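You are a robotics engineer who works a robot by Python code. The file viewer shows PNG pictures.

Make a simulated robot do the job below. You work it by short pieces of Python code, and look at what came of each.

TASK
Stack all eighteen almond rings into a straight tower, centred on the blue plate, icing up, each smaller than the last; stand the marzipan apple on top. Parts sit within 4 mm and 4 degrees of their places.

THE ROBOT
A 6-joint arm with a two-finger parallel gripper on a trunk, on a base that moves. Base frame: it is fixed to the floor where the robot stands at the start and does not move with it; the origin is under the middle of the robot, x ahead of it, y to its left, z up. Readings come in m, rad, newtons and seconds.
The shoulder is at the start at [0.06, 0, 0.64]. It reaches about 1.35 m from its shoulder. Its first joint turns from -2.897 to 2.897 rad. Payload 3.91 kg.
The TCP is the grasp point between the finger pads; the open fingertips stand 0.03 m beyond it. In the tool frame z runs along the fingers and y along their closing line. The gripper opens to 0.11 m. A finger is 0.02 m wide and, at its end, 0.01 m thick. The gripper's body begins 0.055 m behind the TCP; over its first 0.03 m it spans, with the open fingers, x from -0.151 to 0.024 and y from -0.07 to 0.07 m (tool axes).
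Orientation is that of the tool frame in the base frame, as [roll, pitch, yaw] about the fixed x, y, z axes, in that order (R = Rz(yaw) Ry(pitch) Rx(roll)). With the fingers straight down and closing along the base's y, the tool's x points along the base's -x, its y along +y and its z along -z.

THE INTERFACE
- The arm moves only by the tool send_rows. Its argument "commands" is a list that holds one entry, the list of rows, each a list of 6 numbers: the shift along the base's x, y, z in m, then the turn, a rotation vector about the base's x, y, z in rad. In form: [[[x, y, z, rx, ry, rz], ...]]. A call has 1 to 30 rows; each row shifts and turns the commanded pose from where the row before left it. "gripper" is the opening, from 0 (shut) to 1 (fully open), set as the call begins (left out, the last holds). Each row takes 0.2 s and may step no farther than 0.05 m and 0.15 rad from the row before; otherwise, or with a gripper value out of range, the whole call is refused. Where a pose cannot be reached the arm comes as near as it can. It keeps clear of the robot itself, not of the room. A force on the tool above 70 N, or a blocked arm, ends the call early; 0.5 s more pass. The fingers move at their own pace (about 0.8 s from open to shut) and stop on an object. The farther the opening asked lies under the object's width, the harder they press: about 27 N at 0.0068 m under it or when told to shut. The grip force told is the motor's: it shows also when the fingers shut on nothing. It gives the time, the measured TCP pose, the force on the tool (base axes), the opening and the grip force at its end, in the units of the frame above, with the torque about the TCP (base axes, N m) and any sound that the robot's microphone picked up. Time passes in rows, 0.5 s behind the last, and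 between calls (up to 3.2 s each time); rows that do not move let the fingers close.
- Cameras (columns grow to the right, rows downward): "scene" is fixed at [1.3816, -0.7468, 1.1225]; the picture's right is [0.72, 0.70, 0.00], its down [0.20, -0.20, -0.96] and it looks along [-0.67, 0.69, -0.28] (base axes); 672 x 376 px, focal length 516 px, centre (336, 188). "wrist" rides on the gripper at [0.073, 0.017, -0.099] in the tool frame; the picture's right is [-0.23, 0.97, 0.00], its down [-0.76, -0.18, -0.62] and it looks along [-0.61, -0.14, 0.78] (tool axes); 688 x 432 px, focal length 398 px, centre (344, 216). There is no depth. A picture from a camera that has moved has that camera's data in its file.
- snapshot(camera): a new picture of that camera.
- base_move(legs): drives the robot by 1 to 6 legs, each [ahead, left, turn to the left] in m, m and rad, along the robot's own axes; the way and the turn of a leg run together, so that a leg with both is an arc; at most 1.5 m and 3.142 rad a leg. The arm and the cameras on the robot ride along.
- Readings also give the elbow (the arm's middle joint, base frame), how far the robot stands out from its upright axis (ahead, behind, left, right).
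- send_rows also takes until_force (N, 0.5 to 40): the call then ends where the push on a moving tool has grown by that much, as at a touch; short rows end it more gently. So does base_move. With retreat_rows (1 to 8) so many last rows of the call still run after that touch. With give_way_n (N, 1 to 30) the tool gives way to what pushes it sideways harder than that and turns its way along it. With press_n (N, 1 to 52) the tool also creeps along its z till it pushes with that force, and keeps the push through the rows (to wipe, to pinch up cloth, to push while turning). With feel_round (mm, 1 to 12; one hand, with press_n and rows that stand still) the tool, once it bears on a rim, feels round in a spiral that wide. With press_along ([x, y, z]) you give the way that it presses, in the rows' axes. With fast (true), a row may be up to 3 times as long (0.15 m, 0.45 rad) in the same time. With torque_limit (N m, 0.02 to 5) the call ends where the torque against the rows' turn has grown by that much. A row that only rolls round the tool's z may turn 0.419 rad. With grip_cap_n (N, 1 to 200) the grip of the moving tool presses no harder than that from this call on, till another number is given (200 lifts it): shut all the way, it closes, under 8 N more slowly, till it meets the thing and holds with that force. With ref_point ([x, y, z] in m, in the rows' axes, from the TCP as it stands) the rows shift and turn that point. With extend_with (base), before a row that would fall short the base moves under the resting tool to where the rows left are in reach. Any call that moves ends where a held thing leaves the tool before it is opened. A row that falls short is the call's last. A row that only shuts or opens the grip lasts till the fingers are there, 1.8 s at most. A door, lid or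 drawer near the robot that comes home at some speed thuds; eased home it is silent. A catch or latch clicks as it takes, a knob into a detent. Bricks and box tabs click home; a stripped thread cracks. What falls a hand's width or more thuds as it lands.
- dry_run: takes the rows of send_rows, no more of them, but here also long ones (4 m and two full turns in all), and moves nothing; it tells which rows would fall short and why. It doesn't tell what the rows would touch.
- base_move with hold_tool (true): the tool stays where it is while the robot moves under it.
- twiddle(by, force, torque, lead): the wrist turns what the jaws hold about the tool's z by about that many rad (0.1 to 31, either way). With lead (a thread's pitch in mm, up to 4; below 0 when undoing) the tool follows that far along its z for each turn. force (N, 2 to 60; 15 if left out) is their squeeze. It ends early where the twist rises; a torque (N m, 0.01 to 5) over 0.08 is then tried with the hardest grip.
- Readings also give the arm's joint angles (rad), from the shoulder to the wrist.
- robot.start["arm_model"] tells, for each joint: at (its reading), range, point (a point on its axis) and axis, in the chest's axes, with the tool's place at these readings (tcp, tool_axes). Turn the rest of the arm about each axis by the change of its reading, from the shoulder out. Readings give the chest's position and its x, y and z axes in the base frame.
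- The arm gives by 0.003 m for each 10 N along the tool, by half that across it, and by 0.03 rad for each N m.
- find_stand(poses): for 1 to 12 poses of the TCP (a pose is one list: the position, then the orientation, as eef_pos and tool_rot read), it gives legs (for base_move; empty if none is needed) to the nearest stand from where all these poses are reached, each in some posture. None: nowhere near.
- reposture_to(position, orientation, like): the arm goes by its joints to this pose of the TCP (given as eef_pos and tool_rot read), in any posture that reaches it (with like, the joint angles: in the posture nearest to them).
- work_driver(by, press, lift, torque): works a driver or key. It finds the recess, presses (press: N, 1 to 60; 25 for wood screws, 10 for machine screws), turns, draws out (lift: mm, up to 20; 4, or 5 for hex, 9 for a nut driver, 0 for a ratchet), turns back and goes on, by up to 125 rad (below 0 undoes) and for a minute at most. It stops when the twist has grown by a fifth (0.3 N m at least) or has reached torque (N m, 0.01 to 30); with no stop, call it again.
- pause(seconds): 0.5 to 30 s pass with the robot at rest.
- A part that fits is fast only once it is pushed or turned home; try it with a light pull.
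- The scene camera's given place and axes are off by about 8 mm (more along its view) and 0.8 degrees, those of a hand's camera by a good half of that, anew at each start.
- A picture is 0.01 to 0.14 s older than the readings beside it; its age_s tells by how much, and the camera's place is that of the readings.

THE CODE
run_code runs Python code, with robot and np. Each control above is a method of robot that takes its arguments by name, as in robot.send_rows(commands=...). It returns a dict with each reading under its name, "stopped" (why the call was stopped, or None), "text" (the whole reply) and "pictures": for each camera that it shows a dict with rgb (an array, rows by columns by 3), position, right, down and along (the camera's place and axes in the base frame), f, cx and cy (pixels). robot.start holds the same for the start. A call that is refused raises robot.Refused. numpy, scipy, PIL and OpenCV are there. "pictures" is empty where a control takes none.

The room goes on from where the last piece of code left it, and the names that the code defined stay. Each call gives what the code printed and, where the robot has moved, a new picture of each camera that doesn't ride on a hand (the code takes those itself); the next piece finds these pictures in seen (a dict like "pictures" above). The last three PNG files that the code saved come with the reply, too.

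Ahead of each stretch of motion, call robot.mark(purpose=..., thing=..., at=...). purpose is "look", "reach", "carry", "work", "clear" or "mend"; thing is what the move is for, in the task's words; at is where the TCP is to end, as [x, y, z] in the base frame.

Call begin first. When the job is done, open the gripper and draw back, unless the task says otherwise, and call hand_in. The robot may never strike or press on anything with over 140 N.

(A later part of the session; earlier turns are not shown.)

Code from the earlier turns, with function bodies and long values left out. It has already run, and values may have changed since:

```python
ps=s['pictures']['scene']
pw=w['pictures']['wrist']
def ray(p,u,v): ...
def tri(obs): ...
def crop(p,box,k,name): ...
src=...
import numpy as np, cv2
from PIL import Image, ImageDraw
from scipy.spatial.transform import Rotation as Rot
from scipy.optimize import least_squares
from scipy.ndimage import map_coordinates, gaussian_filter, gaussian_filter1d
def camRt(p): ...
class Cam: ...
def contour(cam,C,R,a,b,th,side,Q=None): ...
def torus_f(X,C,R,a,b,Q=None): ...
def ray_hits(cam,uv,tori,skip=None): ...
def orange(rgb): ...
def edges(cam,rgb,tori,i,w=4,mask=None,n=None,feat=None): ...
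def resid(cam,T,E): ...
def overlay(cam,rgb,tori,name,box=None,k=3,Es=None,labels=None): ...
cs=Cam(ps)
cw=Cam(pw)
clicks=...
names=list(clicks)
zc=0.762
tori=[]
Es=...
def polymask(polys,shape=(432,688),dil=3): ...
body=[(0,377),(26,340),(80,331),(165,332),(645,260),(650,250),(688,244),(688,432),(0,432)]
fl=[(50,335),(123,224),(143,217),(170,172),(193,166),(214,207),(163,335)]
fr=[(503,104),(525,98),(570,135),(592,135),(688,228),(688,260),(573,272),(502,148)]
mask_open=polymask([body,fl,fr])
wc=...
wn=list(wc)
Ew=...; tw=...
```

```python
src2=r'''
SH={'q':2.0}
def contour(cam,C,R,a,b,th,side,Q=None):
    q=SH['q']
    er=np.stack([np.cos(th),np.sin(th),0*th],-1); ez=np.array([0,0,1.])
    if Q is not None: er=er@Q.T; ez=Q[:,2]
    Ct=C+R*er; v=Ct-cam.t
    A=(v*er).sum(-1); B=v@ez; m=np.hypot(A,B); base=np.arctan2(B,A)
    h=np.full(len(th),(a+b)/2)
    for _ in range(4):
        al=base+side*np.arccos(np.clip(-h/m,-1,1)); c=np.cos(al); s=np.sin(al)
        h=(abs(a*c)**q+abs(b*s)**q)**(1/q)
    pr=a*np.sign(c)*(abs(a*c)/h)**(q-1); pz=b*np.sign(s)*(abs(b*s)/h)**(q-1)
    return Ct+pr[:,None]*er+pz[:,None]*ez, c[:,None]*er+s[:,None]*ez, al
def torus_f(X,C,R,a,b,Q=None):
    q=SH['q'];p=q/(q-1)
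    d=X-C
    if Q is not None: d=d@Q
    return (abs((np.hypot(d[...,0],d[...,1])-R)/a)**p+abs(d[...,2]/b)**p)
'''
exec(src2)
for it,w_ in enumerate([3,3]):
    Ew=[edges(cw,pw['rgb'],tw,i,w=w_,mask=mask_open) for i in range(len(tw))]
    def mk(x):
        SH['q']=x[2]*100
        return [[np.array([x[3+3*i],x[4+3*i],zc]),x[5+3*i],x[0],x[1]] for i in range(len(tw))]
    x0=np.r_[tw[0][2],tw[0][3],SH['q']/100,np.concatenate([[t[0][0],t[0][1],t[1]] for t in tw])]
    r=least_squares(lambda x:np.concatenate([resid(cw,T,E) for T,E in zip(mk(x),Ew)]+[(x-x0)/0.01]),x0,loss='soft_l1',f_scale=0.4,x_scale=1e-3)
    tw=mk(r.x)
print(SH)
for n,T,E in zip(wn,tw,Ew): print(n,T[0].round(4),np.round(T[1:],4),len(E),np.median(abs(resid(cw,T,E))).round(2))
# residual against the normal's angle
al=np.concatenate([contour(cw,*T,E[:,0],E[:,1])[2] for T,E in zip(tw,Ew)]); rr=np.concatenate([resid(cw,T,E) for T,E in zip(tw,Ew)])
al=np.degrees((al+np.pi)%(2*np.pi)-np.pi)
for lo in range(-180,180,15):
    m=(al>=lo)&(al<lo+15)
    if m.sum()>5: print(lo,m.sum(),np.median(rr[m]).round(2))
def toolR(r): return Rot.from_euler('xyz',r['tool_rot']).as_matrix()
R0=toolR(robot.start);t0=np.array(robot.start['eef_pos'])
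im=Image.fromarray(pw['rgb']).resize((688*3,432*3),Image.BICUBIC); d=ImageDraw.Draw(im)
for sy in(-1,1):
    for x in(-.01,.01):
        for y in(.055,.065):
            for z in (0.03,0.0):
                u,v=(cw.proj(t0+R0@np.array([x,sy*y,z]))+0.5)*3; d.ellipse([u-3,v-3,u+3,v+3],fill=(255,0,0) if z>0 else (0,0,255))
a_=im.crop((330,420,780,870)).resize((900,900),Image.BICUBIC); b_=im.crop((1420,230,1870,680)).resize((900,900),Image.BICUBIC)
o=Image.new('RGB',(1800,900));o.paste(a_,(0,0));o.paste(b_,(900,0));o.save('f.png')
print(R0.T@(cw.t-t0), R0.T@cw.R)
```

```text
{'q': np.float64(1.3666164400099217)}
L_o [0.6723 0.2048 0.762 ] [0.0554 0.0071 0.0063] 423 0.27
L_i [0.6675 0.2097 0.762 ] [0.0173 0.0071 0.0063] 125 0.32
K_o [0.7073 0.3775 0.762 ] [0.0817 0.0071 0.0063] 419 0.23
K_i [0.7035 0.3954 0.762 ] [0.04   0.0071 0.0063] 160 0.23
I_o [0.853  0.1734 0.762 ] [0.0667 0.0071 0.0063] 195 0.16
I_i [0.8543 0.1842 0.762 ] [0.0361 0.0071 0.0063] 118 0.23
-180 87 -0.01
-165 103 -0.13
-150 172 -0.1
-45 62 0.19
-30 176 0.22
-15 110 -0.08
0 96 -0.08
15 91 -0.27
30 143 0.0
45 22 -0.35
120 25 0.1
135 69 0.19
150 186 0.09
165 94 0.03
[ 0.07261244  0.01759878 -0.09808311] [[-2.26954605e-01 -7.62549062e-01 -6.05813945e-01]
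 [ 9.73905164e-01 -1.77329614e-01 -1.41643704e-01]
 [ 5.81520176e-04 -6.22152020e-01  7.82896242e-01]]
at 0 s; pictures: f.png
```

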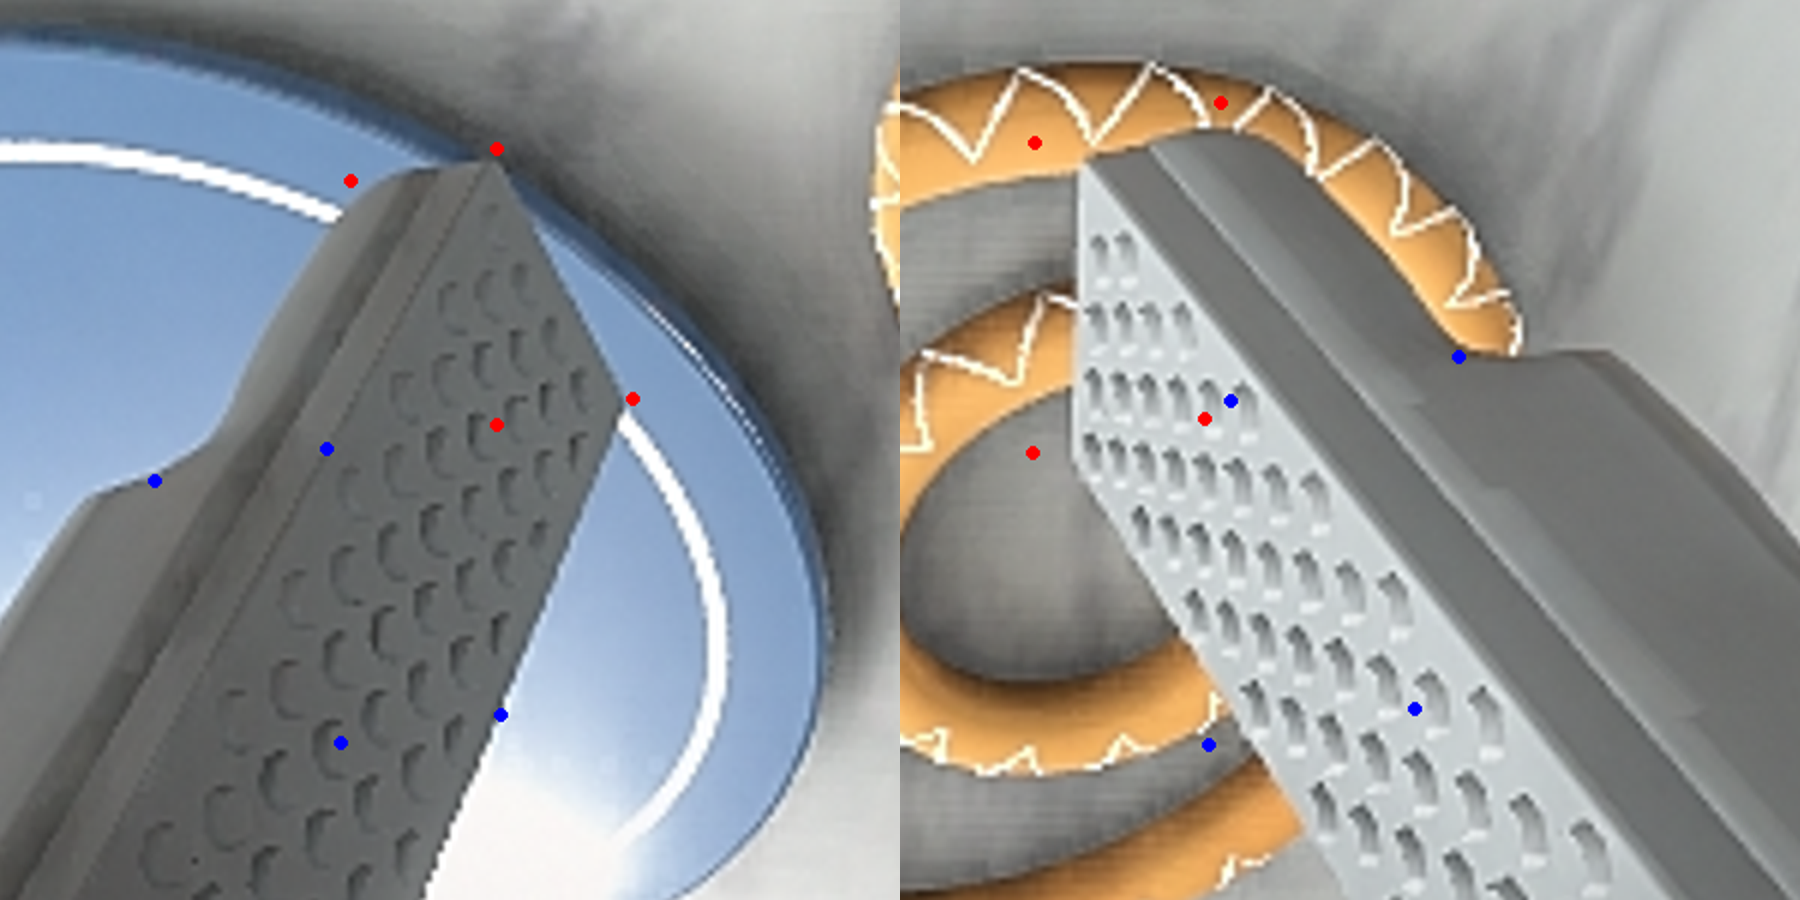

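```python
src3=r'''
def circle_pts(cam,rgb,C,R,w=4,mask=None,tori=None):
    F=rgb.astype(float)[...,0]+0.5*rgb.astype(float)[...,1]; H,W=F.shape
    th=np.linspace(0,2*np.pi,240,endpoint=False)
    P=C+R*np.stack([np.cos(th),np.sin(th),0*th],-1); uv=cam.proj(P)
    tg=np.roll(uv,-1,0)-np.roll(uv,1,0); nn=np.stack([tg[:,1],-tg[:,0]],-1); nn/=np.linalg.norm(nn,axis=1,keepdims=True)
    px=cam.f/np.linalg.norm(C-cam.t); sg=max(1.0,px*0.0012)*4
    pad=int(3*sg/4)+1
    s=np.arange(-w-pad,w+pad+.01,.25); out=[]
    ok=((P-cam.t)@cam.R[:,2]>0.03)&(uv[:,0]>w+pad+1)&(uv[:,0]<W-w-pad-2)&(uv[:,1]>w+pad+1)&(uv[:,1]<H-w-pad-2)
    if tori:
        for o in (-w,0,w): ok[ok]&=~ray_hits(cam,(uv+o*nn)[ok],tori)
    for k in np.where(ok)[0]:
        q=uv[k]+s[:,None]*nn[k]
        if mask is not None and mask[np.round(q[:,1]).astype(int),np.round(q[:,0]).astype(int)].any(): continue
        pr=map_coordinates(F,[q[:,1],q[:,0]],order=1)
        g=-gaussian_filter1d(pr,sg,order=2)*sg*sg; g[:pad*4]=0; g[-pad*4:]=0
        j=int(np.argmax(g))
        if g[j]<15 or j<=pad*4 or j>=len(s)-pad*4-1: continue
        den=g[j-1]-2*g[j]+g[j+1]; sj=s[j]+0.25*0.5*(g[j-1]-g[j+1])/den
        out.append((th[k],0,*(uv[k]+sj*nn[k]),*nn[k],g[j]))
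    return np.array(out).reshape(-1,7)
def circ_res(cam,C,R,E):
    P=C+R*np.stack([np.cos(E[:,0]),np.sin(E[:,0]),0*E[:,0]],-1)
    return ((E[:,2:4]-cam.proj(P))*E[:,4:6]).sum(1)
'''
exec(src3)
order=['L_i','E','H','F','J_i','I_i','K_i','A_i','G_i','D','L_o','B','C','I_o','J_o','A_o','G_o','K_o']
# plate circle first guess in each camera
def circ_from(cam,pts,z):
    P=np.array([cam.onz(np.array(u),np.array(v),z) for u,v in pts])
    A=np.c_[2*P[:,:2],np.ones(len(P))]; x=np.linalg.lstsq(A,(P[:,:2]**2).sum(1),rcond=None)[0]
    return np.array([x[0],x[1],z]),np.sqrt(x[2]+x[0]**2+x[1]**2)
pcs=circ_from(cs,[(u/3-.5,v/3-.5) for u,v in [(918,637),(1195,637),(1060,682),(1060,592),(960,668),(1150,670)]],0.772)
pcw=circ_from(cw,[(u/2-.5,v/2-.5) for u,v in [(102,420),(225,330),(330,351),(460,495),(137,510),(425,565)]],0.772)
print(pcs,pcw)
Eps=circle_pts(cs,ps['rgb'],*pcs,w=2); Epw=circle_pts(cw,pw['rgb'],*pcw,w=4,mask=mask_open); print(len(Eps),len(Epw))
fing=[(np.array([.01,-.055,.03]),(190.67,166.17)),(np.array([-.01,-.055,.03]),(213.67,207.8)),(np.array([.01,.055,.03]),(502.8,102.8)),(np.array([-.01,.055,.03]),(501.5,154.5))]
# state
St={'xy':np.zeros((18,2)),'zc':0.762,'R0':0.0173,'dR':0.00379,'a':0.0071,'b':0.007,'q':1.37,'dw':np.zeros(7),'ds':np.zeros(7),'bias':np.zeros(2),'pl':np.r_[pcw[0],pcw[1]],'tilt':np.zeros(2)}
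for k,n in enumerate(order):
    a_,b_=[cs.onz(np.array(u/3-0.5),np.array(v/3-0.5),zc) for u,v in clicks[n]]
    St['xy'][k]=((a_+b_)/2)[:2]
def pack(S): return np.r_[S['xy'].ravel(),S['zc'],S['R0'],S['dR'],S['a'],S['b'],S['q']/100,S['dw'],S['ds'],S['bias']/1000,S['pl']]
def unpack(x):
    return {'xy':x[:36].reshape(18,2),'zc':x[36],'R0':x[37],'dR':x[38],'a':x[39],'b':x[40],'q':x[41]*100,'dw':x[42:49],'ds':x[49:56],'bias':x[56:58]*1000,'pl':x[58:62]}
def mktori(S):
    SH['q']=S['q']
    return [[np.r_[S['xy'][k],S['zc']],S['R0']+k*S['dR'],S['a'],S['b']] for k in range(18)]
T0=mktori(St)
Es=[edges(cs,ps['rgb'],T0,i,w=2) for i in range(18)]
Ewd={order.index(n):E for n,E in zip(wn,Ew)}
def prior(S): return np.r_[S['dw'][:3]/0.003,S['dw'][3:6]/0.005,S['dw'][6]/0.0005,S['ds'][:2]/0.006,S['ds'][2]/0.012,S['ds'][3:6]/0.009,S['ds'][6]/0.0005,S['bias']/0.3]
def cost(x):
    S=unpack(x);T=mktori(S);c1=Cam(ps,S['ds']);c2=Cam(pw,S['dw'])
    o=[(resid(c1,T[k],Es[k])-S['bias'][0]) for k in range(18) if len(Es[k])]+[resid(c2,T[k],E)-S['bias'][1] for k,E in Ewd.items() if len(E)]
    o+=[circ_res(c1,S['pl'][:3],S['pl'][3],Eps),circ_res(c2,S['pl'][:3],S['pl'][3],Epw)]
    o=np.concatenate(o); o=np.sign(o)*np.sqrt(2*0.25*(np.sqrt(1+o*o/0.25)-1))/1.0
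    f=np.concatenate([c2.proj(t0+R0@X)-uv for X,uv in fing])/1.5
    return np.r_[o,f,prior(S),(x[:36]-xinit[:36])/0.02]
xinit=pack(St); x=xinit.copy()
for it in range(3):
    x=least_squares(cost,x,x_scale=1e-3).x; St=unpack(x);T0=mktori(St);c1=Cam(ps,St['ds']);c2=Cam(pw,St['dw'])
    Es=[edges(c1,ps['rgb'],T0,i,w=2) for i in range(18)]
    Ewd={i:edges(c2,pw['rgb'],T0,i,w=3,mask=mask_open) for i in range(18)}
    Eps=circle_pts(c1,ps['rgb'],St['pl'][:3],St['pl'][3],w=2); Epw=circle_pts(c2,pw['rgb'],St['pl'][:3],St['pl'][3],w=3,mask=mask_open)
np.set_printoptions(precision=4,suppress=True,linewidth=150)
print(St); print([c2.proj(t0+R0@X)-uv for X,uv in fing])
overlay(c1,ps['rgb'],T0,'o1.png',(110,160,575,370),4,Es+[Eps],list(range(18)))
overlay(c2,pw['rgb'],T0,'o2.png',None,2,list(Ewd.values())+[Epw],list(range(18)))
```

```text
(array([0.69372663, 0.01193444, 0.772     ]), np.float64(0.09594178954304104)) (array([ 0.70241527, -0.00982725,  0.772     ]), np.float64(0.09850977876357335))
219 130
{'xy': array([[ 0.6646,  0.2123],
       [ 0.9251, -0.4142],
       [ 1.0015,  0.1646],
       [ 0.9626, -0.2047],
       [ 0.8923,  0.3898],
       [ 0.8479,  0.1888],
       [ 0.6991,  0.3946],
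       [ 0.6527, -0.3727],
       [ 0.9463, -0.0137],
       [ 0.8369, -0.3746],
       [ 0.6693,  0.2076],
       [ 0.6364, -0.1992],
       [ 0.8311, -0.1994],
       [ 0.8465,  0.1782],
       [ 0.902 ,  0.3523],
       [ 0.6472, -0.375 ],
       [ 0.942 , -0.0042],
       [ 0.7029,  0.3771]]), 'zc': np.float64(0.7655135009092142), 'R0': np.float64(0.016989746943049208), 'dR': np.float64(0.003721045482425365), 'a': np.float64(0.007467062358190958), 'b': np.float64(0.007416558029645049), 'q': np.float64(1.5235324095584168), 'dw': array([-0.0022, -0.0013,  0.0034,  0.0005,  0.0091, -0.0028, -0.    ]), 'ds': array([-0.    , -0.0022,  0.0054, -0.0023, -0.0042,  0.0081,  0.    ]), 'bias': array([-0.4272, -0.4557]), 'pl': array([0.6976, 0.0008, 0.7761, 0.0942])}
[array([0.2621, 0.1139]), array([0.221 , 1.0558]), array([-0.5447, -0.8516]), array([-0.5363, -0.1108])]
at 0 s; pictures: o1.png, o2.png
```

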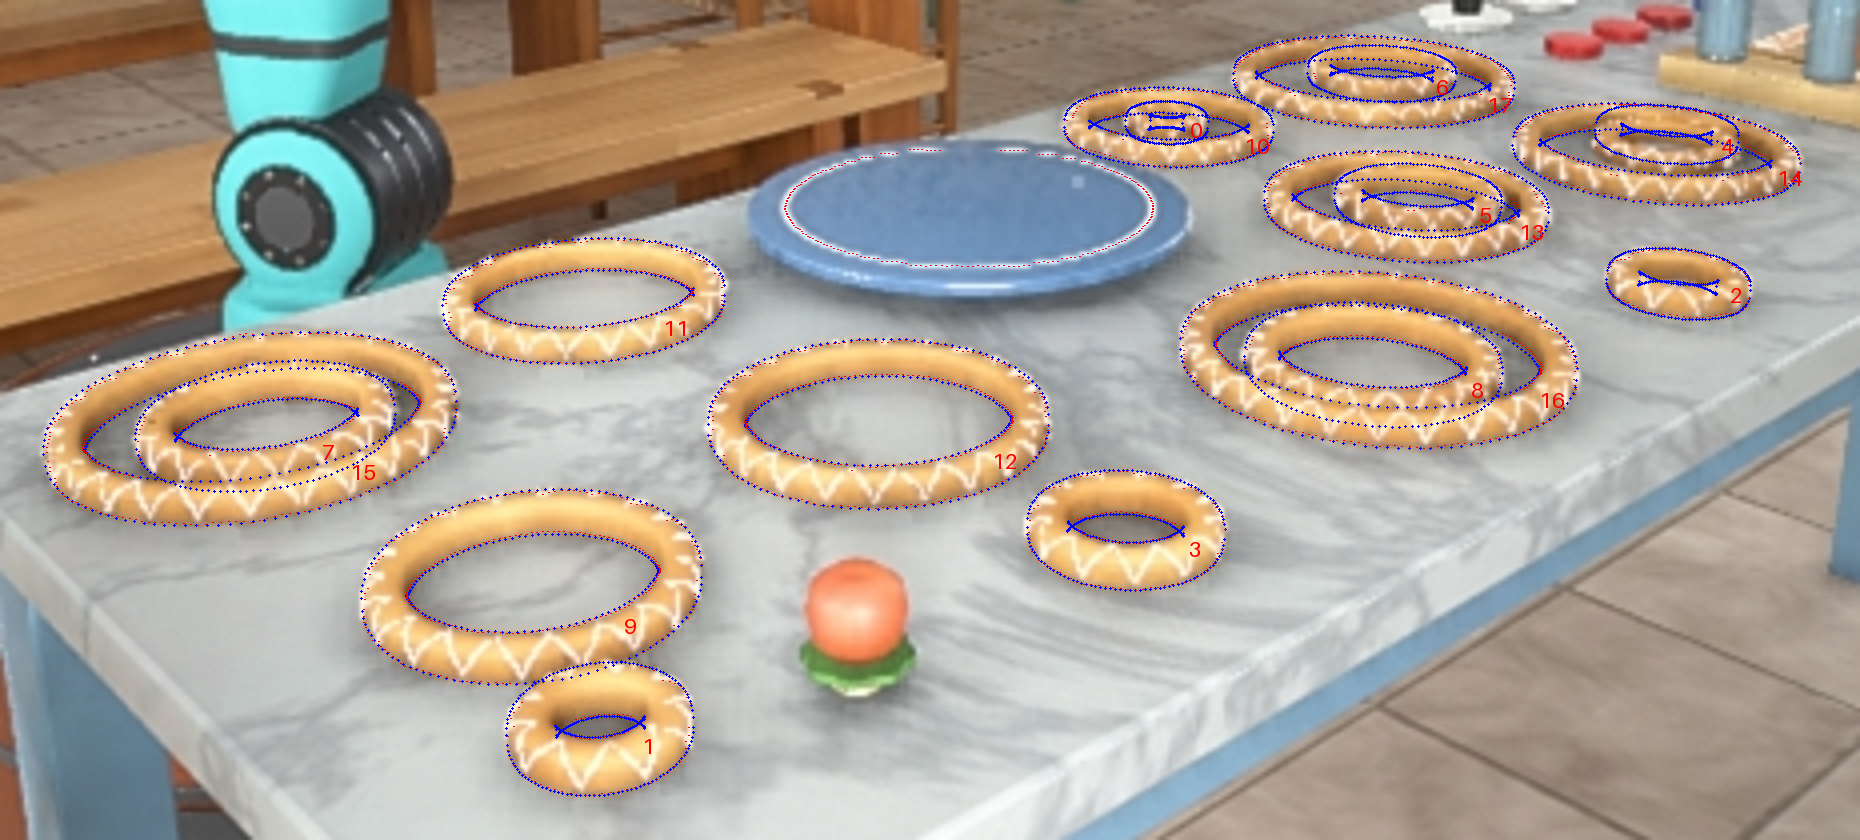

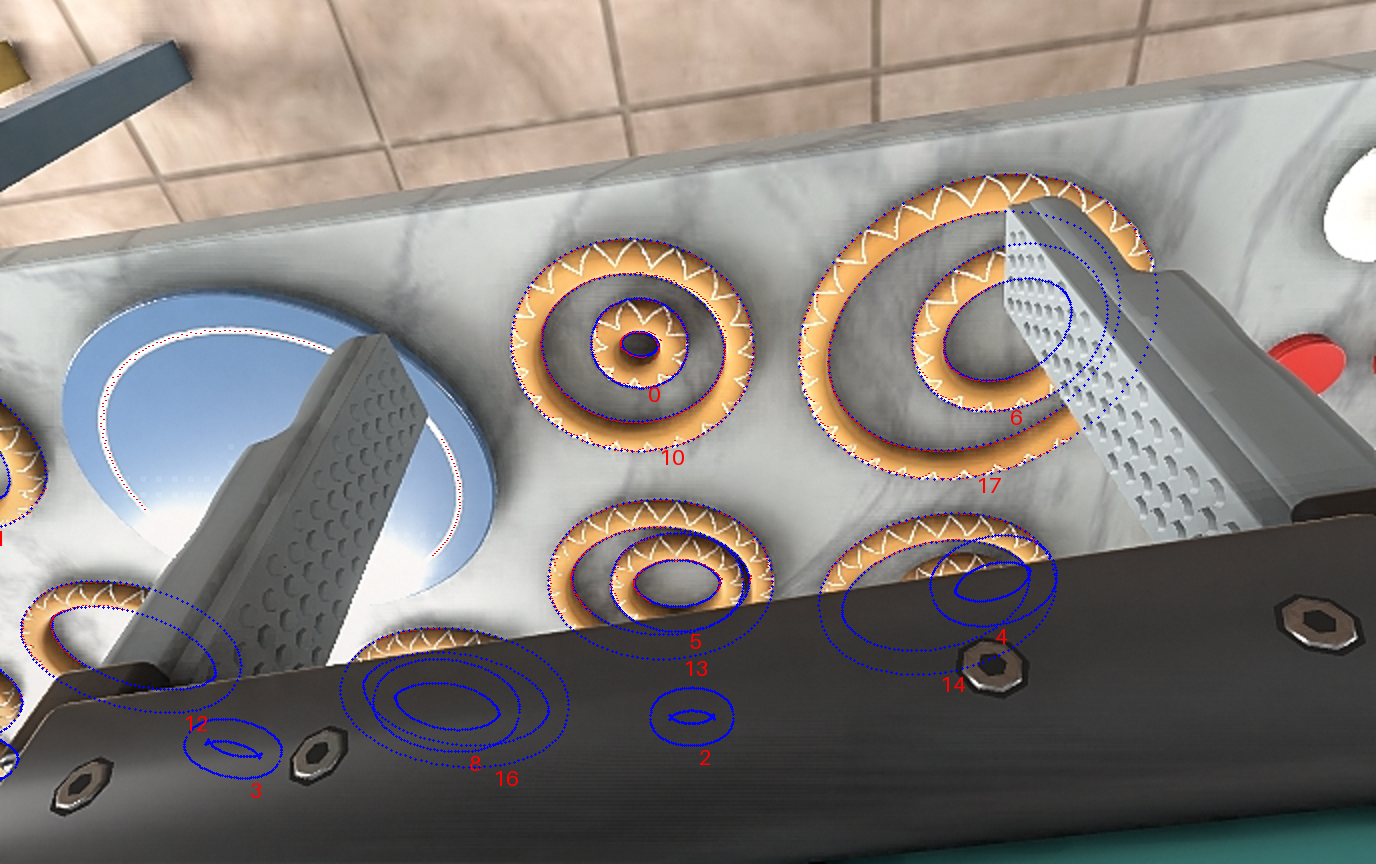

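```python
St['xy'][4]=[0.904,0.362]
src4=r'''
from scipy.spatial.transform import Slerp
RD=np.diag([-1.,1,-1])
def Rpsi(psi): return Rot.from_euler('z',psi).as_matrix()@RD
def psi_of(R): return np.arctan2(-R[0,1],R[1,1])
def rounded(W,rad):
    W=[np.array(w,float) for w in W]; pts=[W[0]]
    if np.isscalar(rad): rad=[rad]*len(W)
    L=[np.linalg.norm(W[i+1]-W[i]) for i in range(len(W)-1)]
    for i in range(1,len(W)-1):
        r=rad[i-1]; r=(r,r) if np.isscalar(r) else r
        a=W[i]+(W[i-1]-W[i])/L[i-1]*min(r[0],L[i-1]*(1 if i==1 else .5))
        b=W[i]+(W[i+1]-W[i])/L[i]*min(r[1],L[i]*(1 if i==len(W)-2 else .5))
        for t in np.linspace(0,1,30): pts.append((1-t)**2*a+2*t*(1-t)*W[i]+t*t*b)
    pts.append(W[-1]); pts=np.array(pts)
    s=np.r_[0,np.cumsum(np.linalg.norm(np.diff(pts,axis=0),axis=1))]
    return pts,s
def profile(L,vmax,acc,nmin=2):
    n=nmin
    while True:
        i=np.arange(n); v=np.minimum(np.minimum((i+0.7)*acc,(n-i-0.4)*acc),vmax)
        if v.sum()>=L: return np.r_[0,np.cumsum(v)]/v.sum()
        n+=1
def plan(W,R1,rad=0.04,vmax=0.046,acc=0.013,turn=(0.0,1.0),cur=None,nmin=2):
    cur=cur or LAST; p0=np.array(cur['eef_pos']); Ra=toolR(cur)
    pts,s=rounded([p0]+list(W),rad)
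    rv=Rot.from_matrix(R1@Ra.T).as_rotvec(); ang=np.linalg.norm(rv)
    while True:
        u=profile(s[-1],vmax,acc,nmin); n=len(u)-1
        P=np.stack([np.interp(u*s[-1],s,pts[:,j]) for j in range(3)],1)
        t0_=np.interp(turn[0],u,np.arange(n+1)); t1_=np.interp(turn[1],u,np.arange(n+1))
        t=np.clip((np.arange(n+1)-t0_)/(t1_-t0_),0,1); e=0.5*t+0.5*(3*t*t-2*t**3)
        if np.diff(e).max()*ang<=0.145: break
        nmin=n+1
    rows=np.c_[np.diff(P,axis=0),np.diff(e)[:,None]*rv[None]]
    return rows,P,e
LOG=[]
def send(rows,**kw):
    global LAST
    r=robot.send_rows(commands=[np.round(np.asarray(rows),6).tolist()],**kw); LAST=r
    LOG.append({k:v for k,v in r.items() if k!='pictures'})
    print('t',r['time'],'n',len(rows),'pos',r['eef_pos'],'rot',r['tool_rot'],'F',r['force'],'T',r['wrist_torque'],'w',r['gripper_width'],'ff',r['finger_force'],'stop',r['stopped'],[ (k,r[k]) for k in r if 'sound' in k or 'heard' in k])
    return r
VIEWS=[]
def wsnap(tag,table,held=None,stack=()):
    p=robot.snapshot(camera='wrist')['pictures']['wrist']
    v={'p':p,'tag':tag,'r':{k:x for k,x in LAST.items() if k!='pictures'},'table':list(table),'held':held,'stack':list(stack)}
    VIEWS.append(v); return v
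def finger_boxes(w):
    B=[]
    for s in(-1,1):
        B.append([(x,s*y,z) for x in(-.0105,.0105) for y in(w/2,w/2+.0105) for z in(.0305,-.055)])
        B.append([(x,s*y,z) for x in(-.0115,.0115) for y in(w/2,w/2+.019) for z in(.001,-.055)])
    return np.array(B)
def gmask(v,dw,dil=3):
    c=Cam(v['p'],dw); Rt=toolR(v['r']); t=np.array(v['r']['eef_pos']); w=v['r']['gripper_width']
    polys=[[(0,385),(26,360),(165,332),(645,260),(688,250),(688,432),(0,432)]]
    for B in finger_boxes(w):
        polys.append(cv2.convexHull(c.proj(t+B@Rt.T).astype(np.float32))[:,0])
    for s in(-1,1):
        B=np.array([(x,s*y,z) for x in(-.02,.02) for y in(w/2-.002,w/2+.03) for z in(-.05,-.06)])
        polys.append(cv2.convexHull(c.proj(t+B@Rt.T).astype(np.float32))[:,0])
    return polymask(polys,dil=dil)
def RK(k,S=None):
    S=S or St; return S['R0']+k*S['dR']
def rim_clear(k,psi,side,op,table,off=0.0):
    """side=+1: ring's centre on the tool's +y. least gap of the inner and outer finger to the other rings"""
    y=np.array([-np.sin(psi),np.cos(psi)]);x=np.array([np.cos(psi),np.sin(psi)])
    t=St['xy'][k]-side*y*(RK(k)+off); out=[]
    for s in (side,-side):
        pts=np.array([t+s*y*a+x*b for a in(op/2,op/2+.01) for b in np.linspace(-.01,.01,5)])
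        out.append(min([ (abs(np.linalg.norm(pts-St['xy'][j],axis=1)-RK(j))-St['a']).min() for j in table if j!=k]+[1]))
    return out
'''
exec(src4)
LAST=robot.start
VIEWS.append({'p':pw,'tag':'start','r':{k:x for k,x in LAST.items() if k!='pictures'},'table':list(range(18)),'held':None,'stack':[]})
for k in range(17,5,-1):
    print(k,St['xy'][k])
    for side in(1,-1):
        print('   ',side,[ (p,*[int(c*1000) for c in rim_clear(k,np.radians(p),side,0.030,range(k+1))]) for p in range(-60,61,15)])
m=gmask(VIEWS[0],St['dw']); im=pw['rgb'].copy(); im[m]=im[m]//2+np.array([100,0,0],np.uint8); Image.fromarray(im).save('m.png')
psi=np.radians(15); y=Rpsi(psi)[:,1]
tgt=np.r_[St['xy'][17],0.758+0.03+0.055]-y*RK(17)
rows,P,e=plan([tgt+[0,0,0.07],tgt],Rpsi(psi),rad=0.07)
print(P); print(robot.dry_run(commands=[rows.tolist()])['text'])
```

```text
17 [0.7029 0.3771]
    1 [(-60, 14, 54), (-45, 18, 32), (-30, 21, 12), (-15, 24, 5), (0, 25, 6), (15, 26, 21), (30, 25, 45), (45, 23, 48), (60, 20, 28)]
    -1 [(-60, 3, 43), (-45, 0, 38), (-30, -4, 35), (-15, -7, 32), (0, -6, 30), (15, -7, 30), (30, -7, 31), (45, -6, 33), (60, -3, 36)]
16 [ 0.942  -0.0042]
    1 [(-60, -3, 36), (-45, -6, 33), (-30, -6, 31), (-15, -7, 29), (0, -5, 27), (15, -3, 26), (30, -3, 26), (45, -4, 27), (60, -6, 28)]
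    -1 [(-60, -1, 38), (-45, 0, 40), (-30, 3, 43), (-15, 5, 45), (0, 6, 44), (15, 7, 32), (30, 7, 31), (45, 7, 35), (60, 5, 45)]
15 [ 0.6472 -0.375 ]
    1 [(-60, 3, 43), (-45, 2, 42), (-30, 2, 41), (-15, 0, 40), (0, 0, 39), (15, -1, 38), (30, -3, 36), (45, -5, 34), (60, -6, 33)]
    -1 [(-60, -7, 31), (-45, -7, 31), (-30, -7, 32), (-15, -6, 17), (0, -4, 12), (15, -3, 13), (30, -1, 25), (45, 0, 39), (60, 0, 40)]
14 [0.902  0.3523]
    1 [(-60, 11, 47), (-45, 12, 27), (-30, 14, 16), (-15, 14, 15), (0, 14, 19), (15, 13, 34), (30, 12, 52), (45, 10, 50), (60, 7, 47)]
    -1 [(-60, -1, 38), (-45, -3, 36), (-30, -4, 35), (-15, -5, 34), (0, -4, 35), (15, -4, 35), (30, -2, 37), (45, 0, 39), (60, 1, 41)]
13 [0.8465 0.1782]
    1 [(-60, 3, 43), (-45, 5, 45), (-30, 7, 47), (-15, 7, 47), (0, 7, 47), (15, 7, 47), (30, 5, 45), (45, 3, 43), (60, 1, 41)]
    -1 [(-60, -6, 30), (-45, -7, 28), (-30, -5, 27), (-15, -3, 26), (0, -3, 26), (15, -5, 27), (30, -7, 28), (45, -6, 30), (60, -6, 32)]
12 [ 0.8311 -0.1994]
    1 [(-60, 84, 54), (-45, 80, 64), (-30, 73, 45), (-15, 69, 32), (0, 70, 30), (15, 69, 31), (30, 68, 41), (45, 58, 44), (60, 50, 23)]
    -1 [(-60, 52, 29), (-45, 60, 51), (-30, 71, 72), (-15, 82, 79), (0, 92, 90), (15, 102, 107), (30, 101, 93), (45, 91, 72), (60, 84, 54)]
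11 [ 0.6364 -0.1992]
    1 [(-60, 100, 97), (-45, 91, 76), (-30, 84, 57), (-15, 80, 44), (0, 80, 40), (15, 79, 40), (30, 80, 47), (45, 85, 62), (60, 93, 82)]
    -1 [(-60, 131, 157), (-45, 139, 171), (-30, 146, 182), (-15, 152, 191), (0, 156, 196), (15, 155, 195), (30, 150, 189), (45, 144, 180), (60, 137, 167)]
10 [0.6693 0.2076]
    1 [(-60, 3, 43), (-45, 4, 44), (-30, 6, 46), (-15, 8, 48), (0, 9, 49), (15, 10, 50), (30, 11, 51), (45, 11, 51), (60, 11, 51)]
    -1 [(-60, 6, 46), (-45, 4, 44), (-30, 3, 43), (-15, 1, 41), (0, 0, 40), (15, 0, 39), (30, -1, 38), (45, -1, 38), (60, -1, 38)]
9 [ 0.8369 -0.3746]
    1 [(-60, 78, 67), (-45, 72, 82), (-30, 64, 86), (-15, 57, 70), (0, 50, 54), (15, 41, 36), (30, 35, 18), (45, 31, 0), (60, 32, -7)]
    -1 [(-60, 43, 40), (-45, 52, 57), (-30, 59, 74), (-15, 66, 89), (0, 73, 102), (15, 79, 114), (30, 85, 99), (45, 90, 80), (60, 93, 66)]
8 [ 0.9463 -0.0137]
    1 [(-60, 135, 128), (-45, 128, 110), (-30, 124, 95), (-15, 122, 86), (0, 123, 83), (15, 123, 83), (30, 123, 88), (45, 125, 100), (60, 130, 116)]
    -1 [(-60, 125, 101), (-45, 122, 89), (-30, 121, 82), (-15, 122, 82), (0, 121, 83), (15, 122, 92), (30, 126, 106), (45, 132, 111), (60, 140, 120)]
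7 [ 0.6527 -0.3727]
    1 [(-60, 255, 289), (-45, 250, 278), (-30, 245, 264), (-15, 240, 250), (0, 234, 234), (15, 227, 217), (30, 222, 201), (45, 218, 189), (60, 217, 180)]
    -1 [(-60, 219, 190), (-45, 223, 204), (-30, 228, 220), (-15, 235, 237), (0, 240, 252), (15, 246, 267), (30, 251, 280), (45, 256, 290), (60, 260, 299)]
6 [0.6991 0.3946]
    1 [(-60, 138, 117), (-45, 135, 105), (-30, 134, 97), (-15, 136, 96), (0, 135, 96), (15, 134, 100), (30, 136, 110), (45, 139, 113), (60, 141, 105)]
    -1 [(-60, 143, 115), (-45, 146, 128), (-30, 151, 144), (-15, 157, 159), (0, 161, 174), (15, 165, 187), (30, 166, 199), (45, 161, 189), (60, 157, 177)]
[[0.5301 0.2671 1.0151]
 [0.5372 0.2683 1.0114]
 [0.5544 0.2712 1.0023]
 [0.5817 0.2758 0.9879]
 [0.6174 0.2818 0.969 ]
 [0.6532 0.2878 0.9502]
 [0.6873 0.2935 0.9285]
 [0.7121 0.2977 0.8967]
 [0.7215 0.2993 0.8683]
 [0.7235 0.2996 0.8499]
 [0.7237 0.2996 0.843 ]]
every row is in reach
at 0 s; pictures: scene, m.png
```

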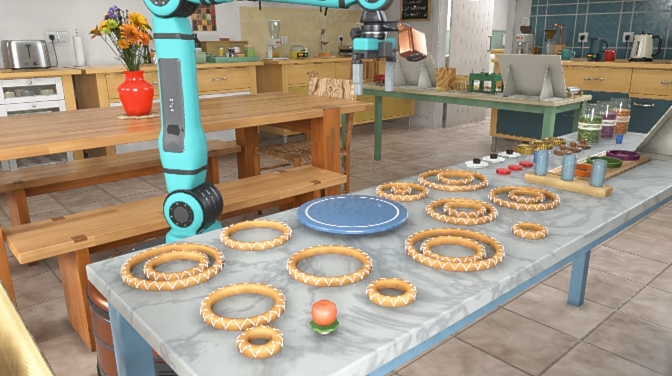

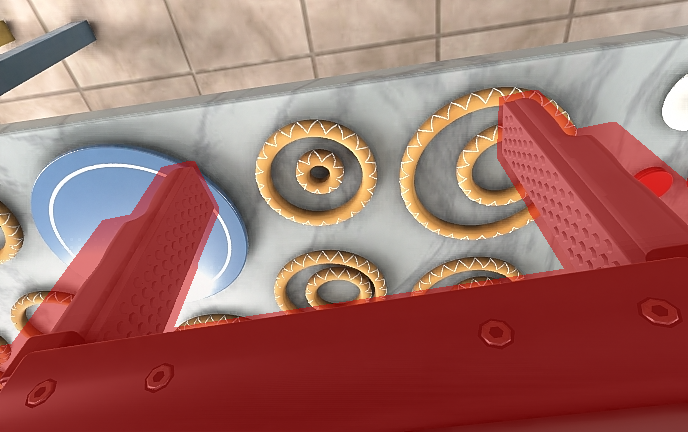

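```python
robot.mark(purpose='reach',thing='largest almond ring',at=[float(tgt[0]),float(tgt[1]),0.79])
r=send(rows,gripper=0.032/0.11)
print(r['text']); print(tgt)
v=wsnap('hover17',range(18))
c=Cam(v['p'],St['dw']); T0=mktori(St)
overlay(c,v['p']['rgb'],T0,'o2.png',None,2,None,list(range(18)))
Rt=toolR(r); print(Rt.T@(Cam(v['p']).t-r['eef_pos']), Rt.T@Cam(v['p']).R)
```

```text
t 3.4 n 10 pos [0.722, 0.2986, 0.8431] rot [-3.14, -0.004, -2.877] F [0.7, 0.9, -0.3] T [-0.01, 0.0, 0.01] w 0.0316 ff 0.1 stop None []
time: 3.4
eef_pos: [0.722, 0.2986, 0.8431]
tool_rot: [-3.14, -0.004, -2.877]
force: [0.7, 0.9, -0.3]
wrist_torque: [-0.01, 0.0, 0.01]
gripper_width: 0.0316
finger_force: 0.1
joint angles: [-0.424, 0.257, 0.0, 1.674, 0.0, 1.211, 0.162]
elbow: [0.2375, 0.0799, 1.2037]
joints allow a turn about the tool's z of: [2.793, -3.142]
robot x, y, heading: [0.0027, 0.002, 0.001]
stands out: [0.884, 0.305, 0.364, 0.305]
chest position: [0.0616, 0.0017, 0.639]
chest axes: [[1.0, 0.0, -0.0039], [0.0, 1.0, -0.0013], [0.0039, 0.0013, 1.0]]
[0.7237 0.2996 0.843 ]
[ 0.0722  0.0172 -0.099 ] [[-0.2286 -0.7622 -0.6057]
 [ 0.9735 -0.1785 -0.1428]
 [ 0.0007 -0.6223  0.7828]]
at 3 s; pictures: scene, o2.png
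```

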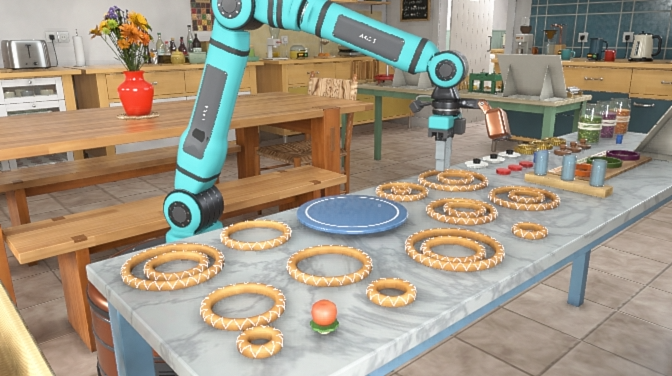

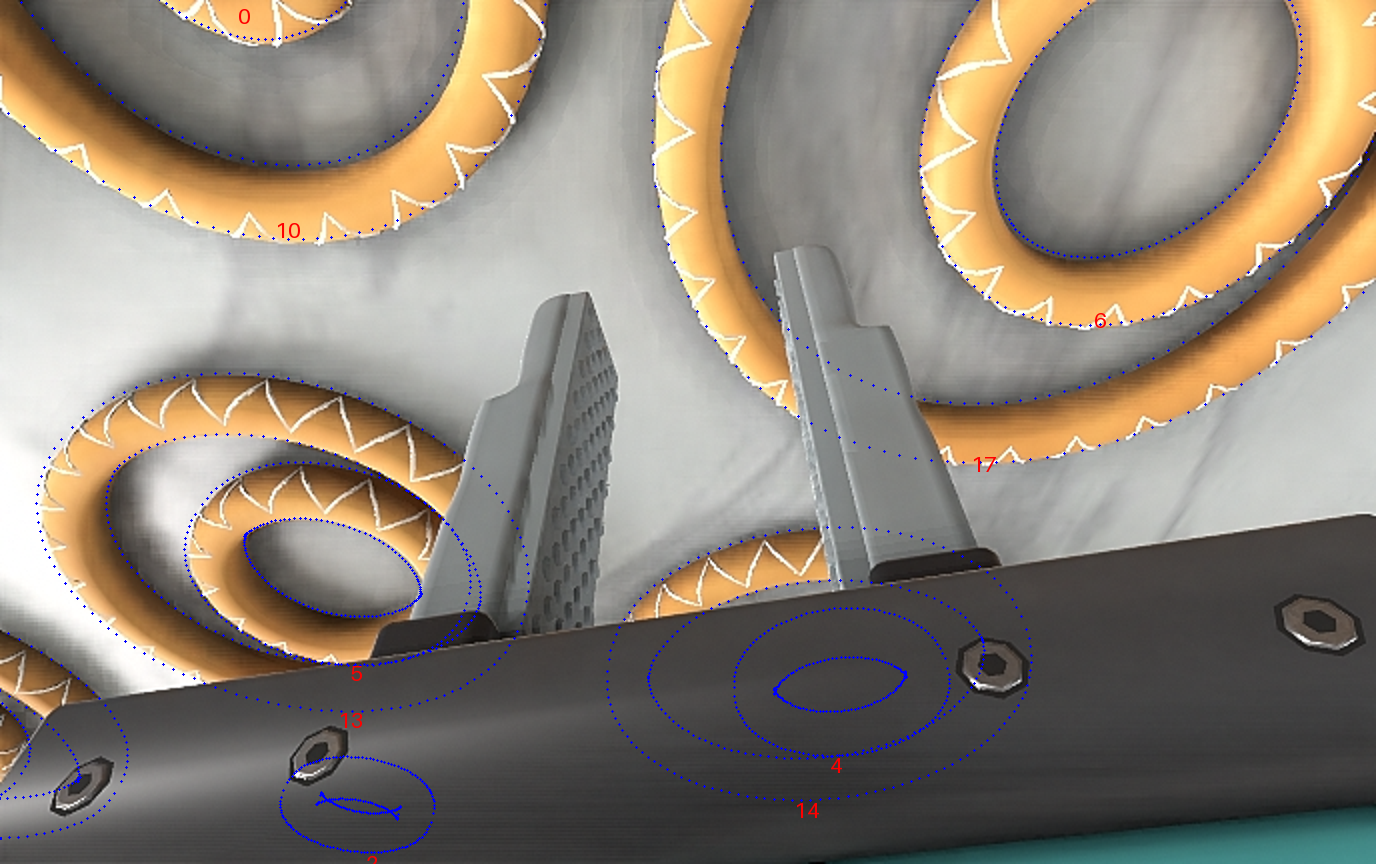

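```python
src5=r'''
PAR={};PRI={}
def setp(n,val,sig=None,mu=None):
    PAR[n]=np.atleast_1d(np.array(val,float))
    if sig is not None: PRI[n]=(PAR[n].copy() if mu is None else np.broadcast_to(np.array(mu,float),PAR[n].shape).copy(),np.broadcast_to(np.array(sig,float),PAR[n].shape).copy())
def Qof(t): return Rot.from_rotvec([t[0],t[1],0]).as_matrix()
def RK(k,P=None):
    s=(P or PAR)['shape']; return s[0]+k*s[1]
def tor(key,P=None):
    P=P or PAR; s=P['shape']; SH['q']=s[4]; k=key[1]
    if key[0]=='t': return [np.r_[P[key],P['zc'][0]],s[0]+k*s[1],s[2],s[3]]
    x=P[key]; return [x[:3],s[0]+k*s[1],s[2],s[3],Qof(x[3:5])]
def vcam(v,P=None):
    P=P or PAR
    if v.get('scene'): return Cam(v['p'],P['ds'])
    return Cam(v['p'],P['dw']+P[('v',v['id'])])
def vkeys(v):
    K=[('t',k) for k in v['table']]+[('s',k) for k in v['stack']]
    if v.get('held') is not None: K.append(('h',v['held'],v['id']))
    return K
def reg(v):
    if 'id' not in v:
        v['id']=len([k for k in PAR if k[0]=='v' and isinstance(k,tuple)])
        setp(('v',v['id']),np.zeros(6),[.0003]*3+[.0007]*3)
def detect(v,w=3,only=None):
    reg(v); c=vcam(v); K=vkeys(v); T=[tor(k) for k in K]; rgb=v['p']['rgb']; F=orange(rgb)
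    m=v.get('mask') if v.get('scene') else gmask(v,PAR['dw'])
    v.setdefault('E',{})
    for i,k in enumerate(K):
        if only is not None and k not in only: continue
        if ((T[i][0]-c.t)@c.R[:,2])<0.0 or (not v.get('scene') and np.linalg.norm(T[i][0]-c.t)>0.55): continue
        E=edges(c,rgb,T,i,w=w,mask=m,feat=F)
        if len(E)>=8: v['E'][k]=E
        else: v['E'].pop(k,None)
    if only is None or 'pl' in only:
        E=circle_pts(c,rgb,PAR['pl'][:3],PAR['pl'][3],w=w,mask=m,tori=T)
        if len(E)>=15: v['E']['pl']=E
        else: v['E'].pop('pl',None)
def block(v,k,P):
    c=vcam(v,P);E=v['E'][k]
    if k=='pl': return circ_res(c,P['pl'][:3],P['pl'][3],E)
    return resid(c,tor(k,P),E)-P['bias'][0 if v.get('scene') else 1]
def deps(v,k):
    d=['ds'] if v.get('scene') else ['dw',('v',v['id'])]
    if k=='pl': return d+['pl']
    return d+[k,'shape','bias']+(['zc'] if k[0]=='t' else [])
EXTRA=[]
def solve(views,free=None,iters=4,cov=False):
    B=[(lambda P,v=v,k=k:block(v,k,P),deps(v,k),True) for v in views for k in v['E']]+[(f,d,False) for f,d in EXTRA]
    names=[]
    for f,d,_ in B:
        for n in d:
            if n not in names and (free is None or free(n)): names.append(n)
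    idx={};N=0
    for n in names: idx[n]=np.arange(N,N+len(PAR[n]));N+=len(PAR[n])
    for it in range(iters):
        H=np.zeros((N,N));g=np.zeros(N)
        for f,d,rob in B:
            d=[n for n in d if n in idx]
            if not d: continue
            r0=f(PAR);J=[]
            for n in d:
                for j in range(len(PAR[n])):
                    o=PAR[n][j];PAR[n][j]=o+1e-6;J.append((f(PAR)-r0)/1e-6);PAR[n][j]=o
            J=np.array(J).T; I=np.concatenate([idx[n] for n in d])
            W=(1/(1+(r0/0.8)**2) if it>0 else 1/np.sqrt(1+(r0/0.8)**2))*0.5 if rob else np.ones(len(r0))
            H[np.ix_(I,I)]+=J.T@(J*W[:,None]);g[I]+=J.T@(W*r0)
        for n in names:
            mu,sg=PRI[n];H[idx[n],idx[n]]+=1/sg**2;g[idx[n]]+=(PAR[n]-mu)/sg**2
        dx=-np.linalg.solve(H,g)
        for n in names: PAR[n]+=dx[idx[n]]
    C=np.linalg.inv(H); return {n:np.sqrt(np.diag(C))[idx[n]] for n in names}
def show(v,name='o2.png',k=2,box=None):
    K=vkeys(v); overlay(vcam(v),v['p']['rgb'],[tor(x) for x in K],name,box,k,list(v['E'].values()),[x[1] for x in K])
def rep(v): print(v['tag'],'slack',None if v.get('scene') else PAR[('v',v['id'])]*1000,{(k if k=='pl' else k[0]+str(k[1])):(len(E),round(float(np.median(abs(block(v,k,PAR)))),2)) for k,E in v['E'].items()})
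'''
exec(src5)
for k in range(18): setp(('t',k),St['xy'][k],0.02)
setp('zc',St['zc'],0.02);setp('shape',[St['R0'],St['dR'],St['a'],St['b'],St['q']],[.002,.001,.002,.002,.3])
setp('dw',St['dw'][:6],[.003]*3+[.005]*3,0);setp('ds',St['ds'][:6],[.006,.006,.012,.009,.009,.009],0);setp('bias',St['bias'],0.3,0);setp('pl',St['pl'],0.02)
SV0={'p':ps,'scene':True,'tag':'scene0','table':list(range(18)),'stack':[],'held':None,'id':-1}
# fingertip corners, in the tool frame with the nominal mount
MOUNT={'position':np.array([0.0725,0.0173,-0.0987]),'right':np.array([-0.228,0.9736,0.0006]),'down':np.array([-0.7623,-0.178,-0.6222]),'along':np.array([-0.6057,-0.1422,0.7828]),'f':pw['f'],'cx':344,'cy':216}
EXTRA.append((lambda P:np.concatenate([Cam(MOUNT,P['dw']).proj(X)-uv for X,uv in fing])/2.0,['dw']))
for w_ in (5,3,3):
    detect(SV0,2)
    for v in VIEWS: detect(v,w_)
    sd=solve([SV0]+VIEWS)
for n in ['zc','shape','dw','ds','bias','pl',('t',17),('t',4)]: print(n,PAR[n],sd[n])
print(EXTRA[0][0](PAR)*2)
for v in [SV0]+VIEWS: rep(v)
show(VIEWS[-1])
def alres(v):
    c=vcam(v);K=[k for k in v['E'] if k!='pl']
    al=np.concatenate([contour(c,*tor(k)[:4],v['E'][k][:,0],v['E'][k][:,1])[2] for k in K]); rr=np.concatenate([block(v,k,PAR)*np.linalg.norm(tor(k)[0]-c.t)/c.f*1000 for k in K])
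    al=np.degrees((al+np.pi)%(2*np.pi)-np.pi)
    print([(lo,round(float(np.median(rr[(al>=lo)&(al<lo+15)])),2)) for lo in range(-180,180,15) if ((al>=lo)&(al<lo+15)).sum()>5])
alres(VIEWS[-1]);alres(SV0)
```

```text
zc [0.7634] [0.0009]
shape [0.0171 0.0037 0.0072 0.0068 1.3847] [0.0001 0.     0.0001 0.0002 0.0425]
dw [-0.0018 -0.0018  0.0035  0.0002  0.0083 -0.0022] [0.0004 0.0004 0.0009 0.0012 0.0014 0.0019]
ds [-0.0006  0.0001 -0.0025 -0.0021 -0.0041  0.0084] [0.0032 0.0014 0.0031 0.0009 0.0026 0.0012]
bias [-0.2789 -0.2921] [0.0511 0.0754]
pl [ 0.6986 -0.0004  0.774   0.0947] [0.001  0.0008 0.001  0.0002]
('t', 17) [0.7041 0.3781] [0.0006 0.0005]
Traceback (most recent call last):
  File "code9", line 90, in <module>
    for n in ['zc','shape','dw','ds','bias','pl',('t',17),('t',4)]: print(n,PAR[n],sd[n])
                                                                                   ~~^^^
KeyError: ('t', 4)
at 3 s; pictures: none, as the robot has not moved
```

```python
print(EXTRA[0][0](PAR)*2)
for v in [SV0]+VIEWS: rep(v)
show(VIEWS[-1])
def alres(v):
    c=vcam(v);K=[k for k in v['E'] if k!='pl']
    al=np.concatenate([contour(c,*tor(k)[:4],v['E'][k][:,0],v['E'][k][:,1])[2] for k in K]); rr=np.concatenate([block(v,k,PAR)*np.linalg.norm(tor(k)[0]-c.t)/c.f*1000 for k in K])
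    al=np.degrees((al+np.pi)%(2*np.pi)-np.pi)
    print([(lo,round(float(np.median(rr[(al>=lo)&(al<lo+15)])),2)) for lo in range(-180,180,15) if ((al>=lo)&(al<lo+15)).sum()>5])
alres(VIEWS[-1]);alres(SV0)
```

```text
[ 0.6783  0.3744  0.6437  1.1673 -0.9292 -0.9231 -0.7807 -0.2849]
scene0 slack None {'t1': (77, 0.18), 't2': (60, 0.16), 't3': (118, 0.19), 't5': (18, 0.2), 't7': (90, 0.13), 't8': (99, 0.07), 't9': (263, 0.17), 't10': (103, 0.17), 't11': (227, 0.21), 't12': (304, 0.16), 't13': (153, 0.19), 't14': (145, 0.16), 't15': (240, 0.21), 't16': (254, 0.21), 't17': (156, 0.13), 'pl': (220, 0.1)}
start slack [ 0.1075  0.0136  0.005   0.0144  0.2213 -0.0751] {'t0': (126, 0.27), 't5': (112, 0.18), 't6': (150, 0.19), 't10': (421, 0.22), 't13': (187, 0.16), 't17': (380, 0.17), 'pl': (128, 0.17)}
hover17 slack [-0.0916 -0.0401 -0.0265  0.0108 -0.042   0.094 ] {'t0': (26, 0.18), 't5': (163, 0.16), 't6': (400, 0.16), 't10': (233, 0.19), 't13': (259, 0.16), 't14': (50, 0.09), 't16': (20, 0.1), 't17': (274, 0.14)}
[(-180, -0.03), (-165, 0.09), (-150, -0.04), (-60, 0.02), (-45, -0.0), (-30, 0.17), (-15, 0.07), (0, -0.03), (15, -0.05), (30, 0.09), (45, -0.04), (105, 0.18), (120, -0.02), (135, 0.12), (150, -0.01), (165, -0.02)]
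[(-180, 0.94), (-165, -0.03), (-150, -0.47), (-135, -0.21), (-120, -0.1), (-75, 0.08), (-60, 0.25), (-45, 0.36), (-30, 0.26), (-15, 0.08), (0, -0.31), (15, -0.45), (30, -0.58), (45, -0.63), (60, 0.1), (75, -0.09), (105, 0.37), (120, 0.1), (135, 0.15), (150, 0.25), (165, 0.61)]
at 3 s; pictures: o2.png
```

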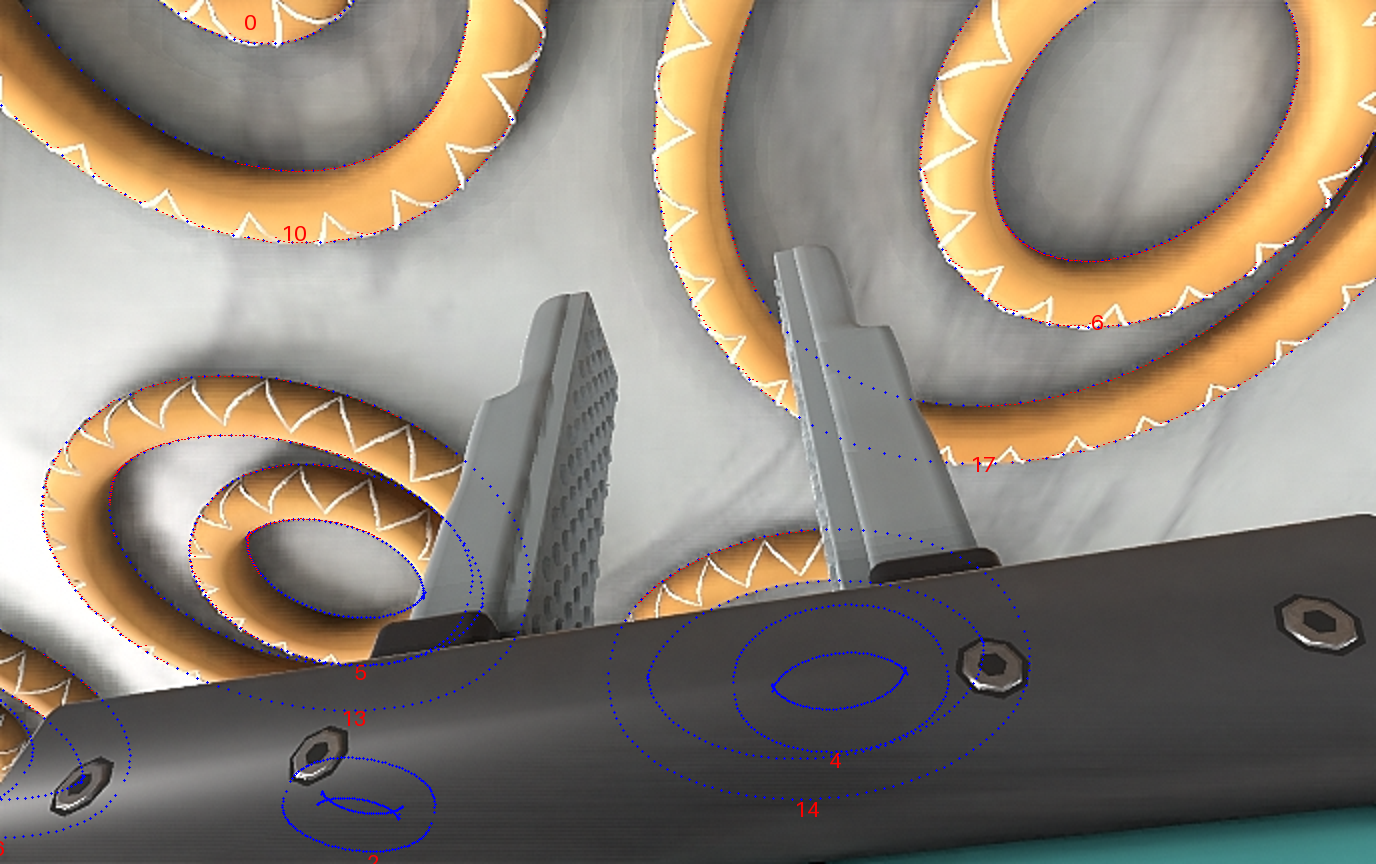

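```python
ZG=0.7890
def rim_pose(k,psi,side,z,off=0.0):
    y=Rpsi(psi)[:,1]; return np.r_[PAR[('t',k)],z]-side*y*(RK(k)+off)
tgt=rim_pose(17,psi,1,ZG); print(tgt)
rows,P,e=plan([tgt+[0,0,0.025],tgt],Rpsi(psi),rad=0.02,vmax=0.025,acc=0.010,turn=(0,0.7))
r=send(rows)
v=wsnap('at17',range(18))
for w_ in (4,3):
    detect(v,w_); sd=solve([SV0]+VIEWS,iters=3)
for n in ['zc','shape','dw','ds','bias','pl',('t',17)]: print(n,PAR[n],sd[n])
rep(v);show(v)
print(toolR(r).T@(tor(('t',17))[0]-r['eef_pos']),RK(17))
```

```text
[0.725  0.3001 0.789 ]
t 4.9 n 5 pos [0.7267, 0.3006, 0.7889] rot [3.14, 0.002, -2.878] F [0.2, -0.6, 1.0] T [-0.02, -0.01, 0.0] w 0.0316 ff 0.0 stop None []
zc [0.7634] [0.0009]
shape [0.0171 0.0037 0.0072 0.0066 1.3375] [0.0001 0.     0.     0.0002 0.0322]
dw [-0.002  -0.0019  0.0033 -0.0003  0.0097 -0.004 ] [0.0004 0.0004 0.0009 0.0011 0.0013 0.0017]
ds [ 0.0017 -0.0001 -0.0032 -0.0023 -0.0056  0.0079] [0.0031 0.0014 0.0027 0.0009 0.0026 0.0012]
bias [-0.2615 -0.311 ] [0.0449 0.0628]
pl [0.6991 0.     0.7741 0.0947] [0.0009 0.0007 0.0009 0.0002]
('t', 17) [0.7038 0.3787] [0.0006 0.0004]
at17 slack [-0.6519  0.0457 -0.063  -0.1753 -0.6062 -0.0061] {'t0': (31, 0.21), 't5': (59, 0.18), 't6': (365, 0.26), 't10': (206, 0.23), 't13': (77, 0.21), 't17': (135, 0.16)}
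[0.0018 0.0813 0.0256] 0.08080728227887637
at 5 s; pictures: scene, o2.png
```

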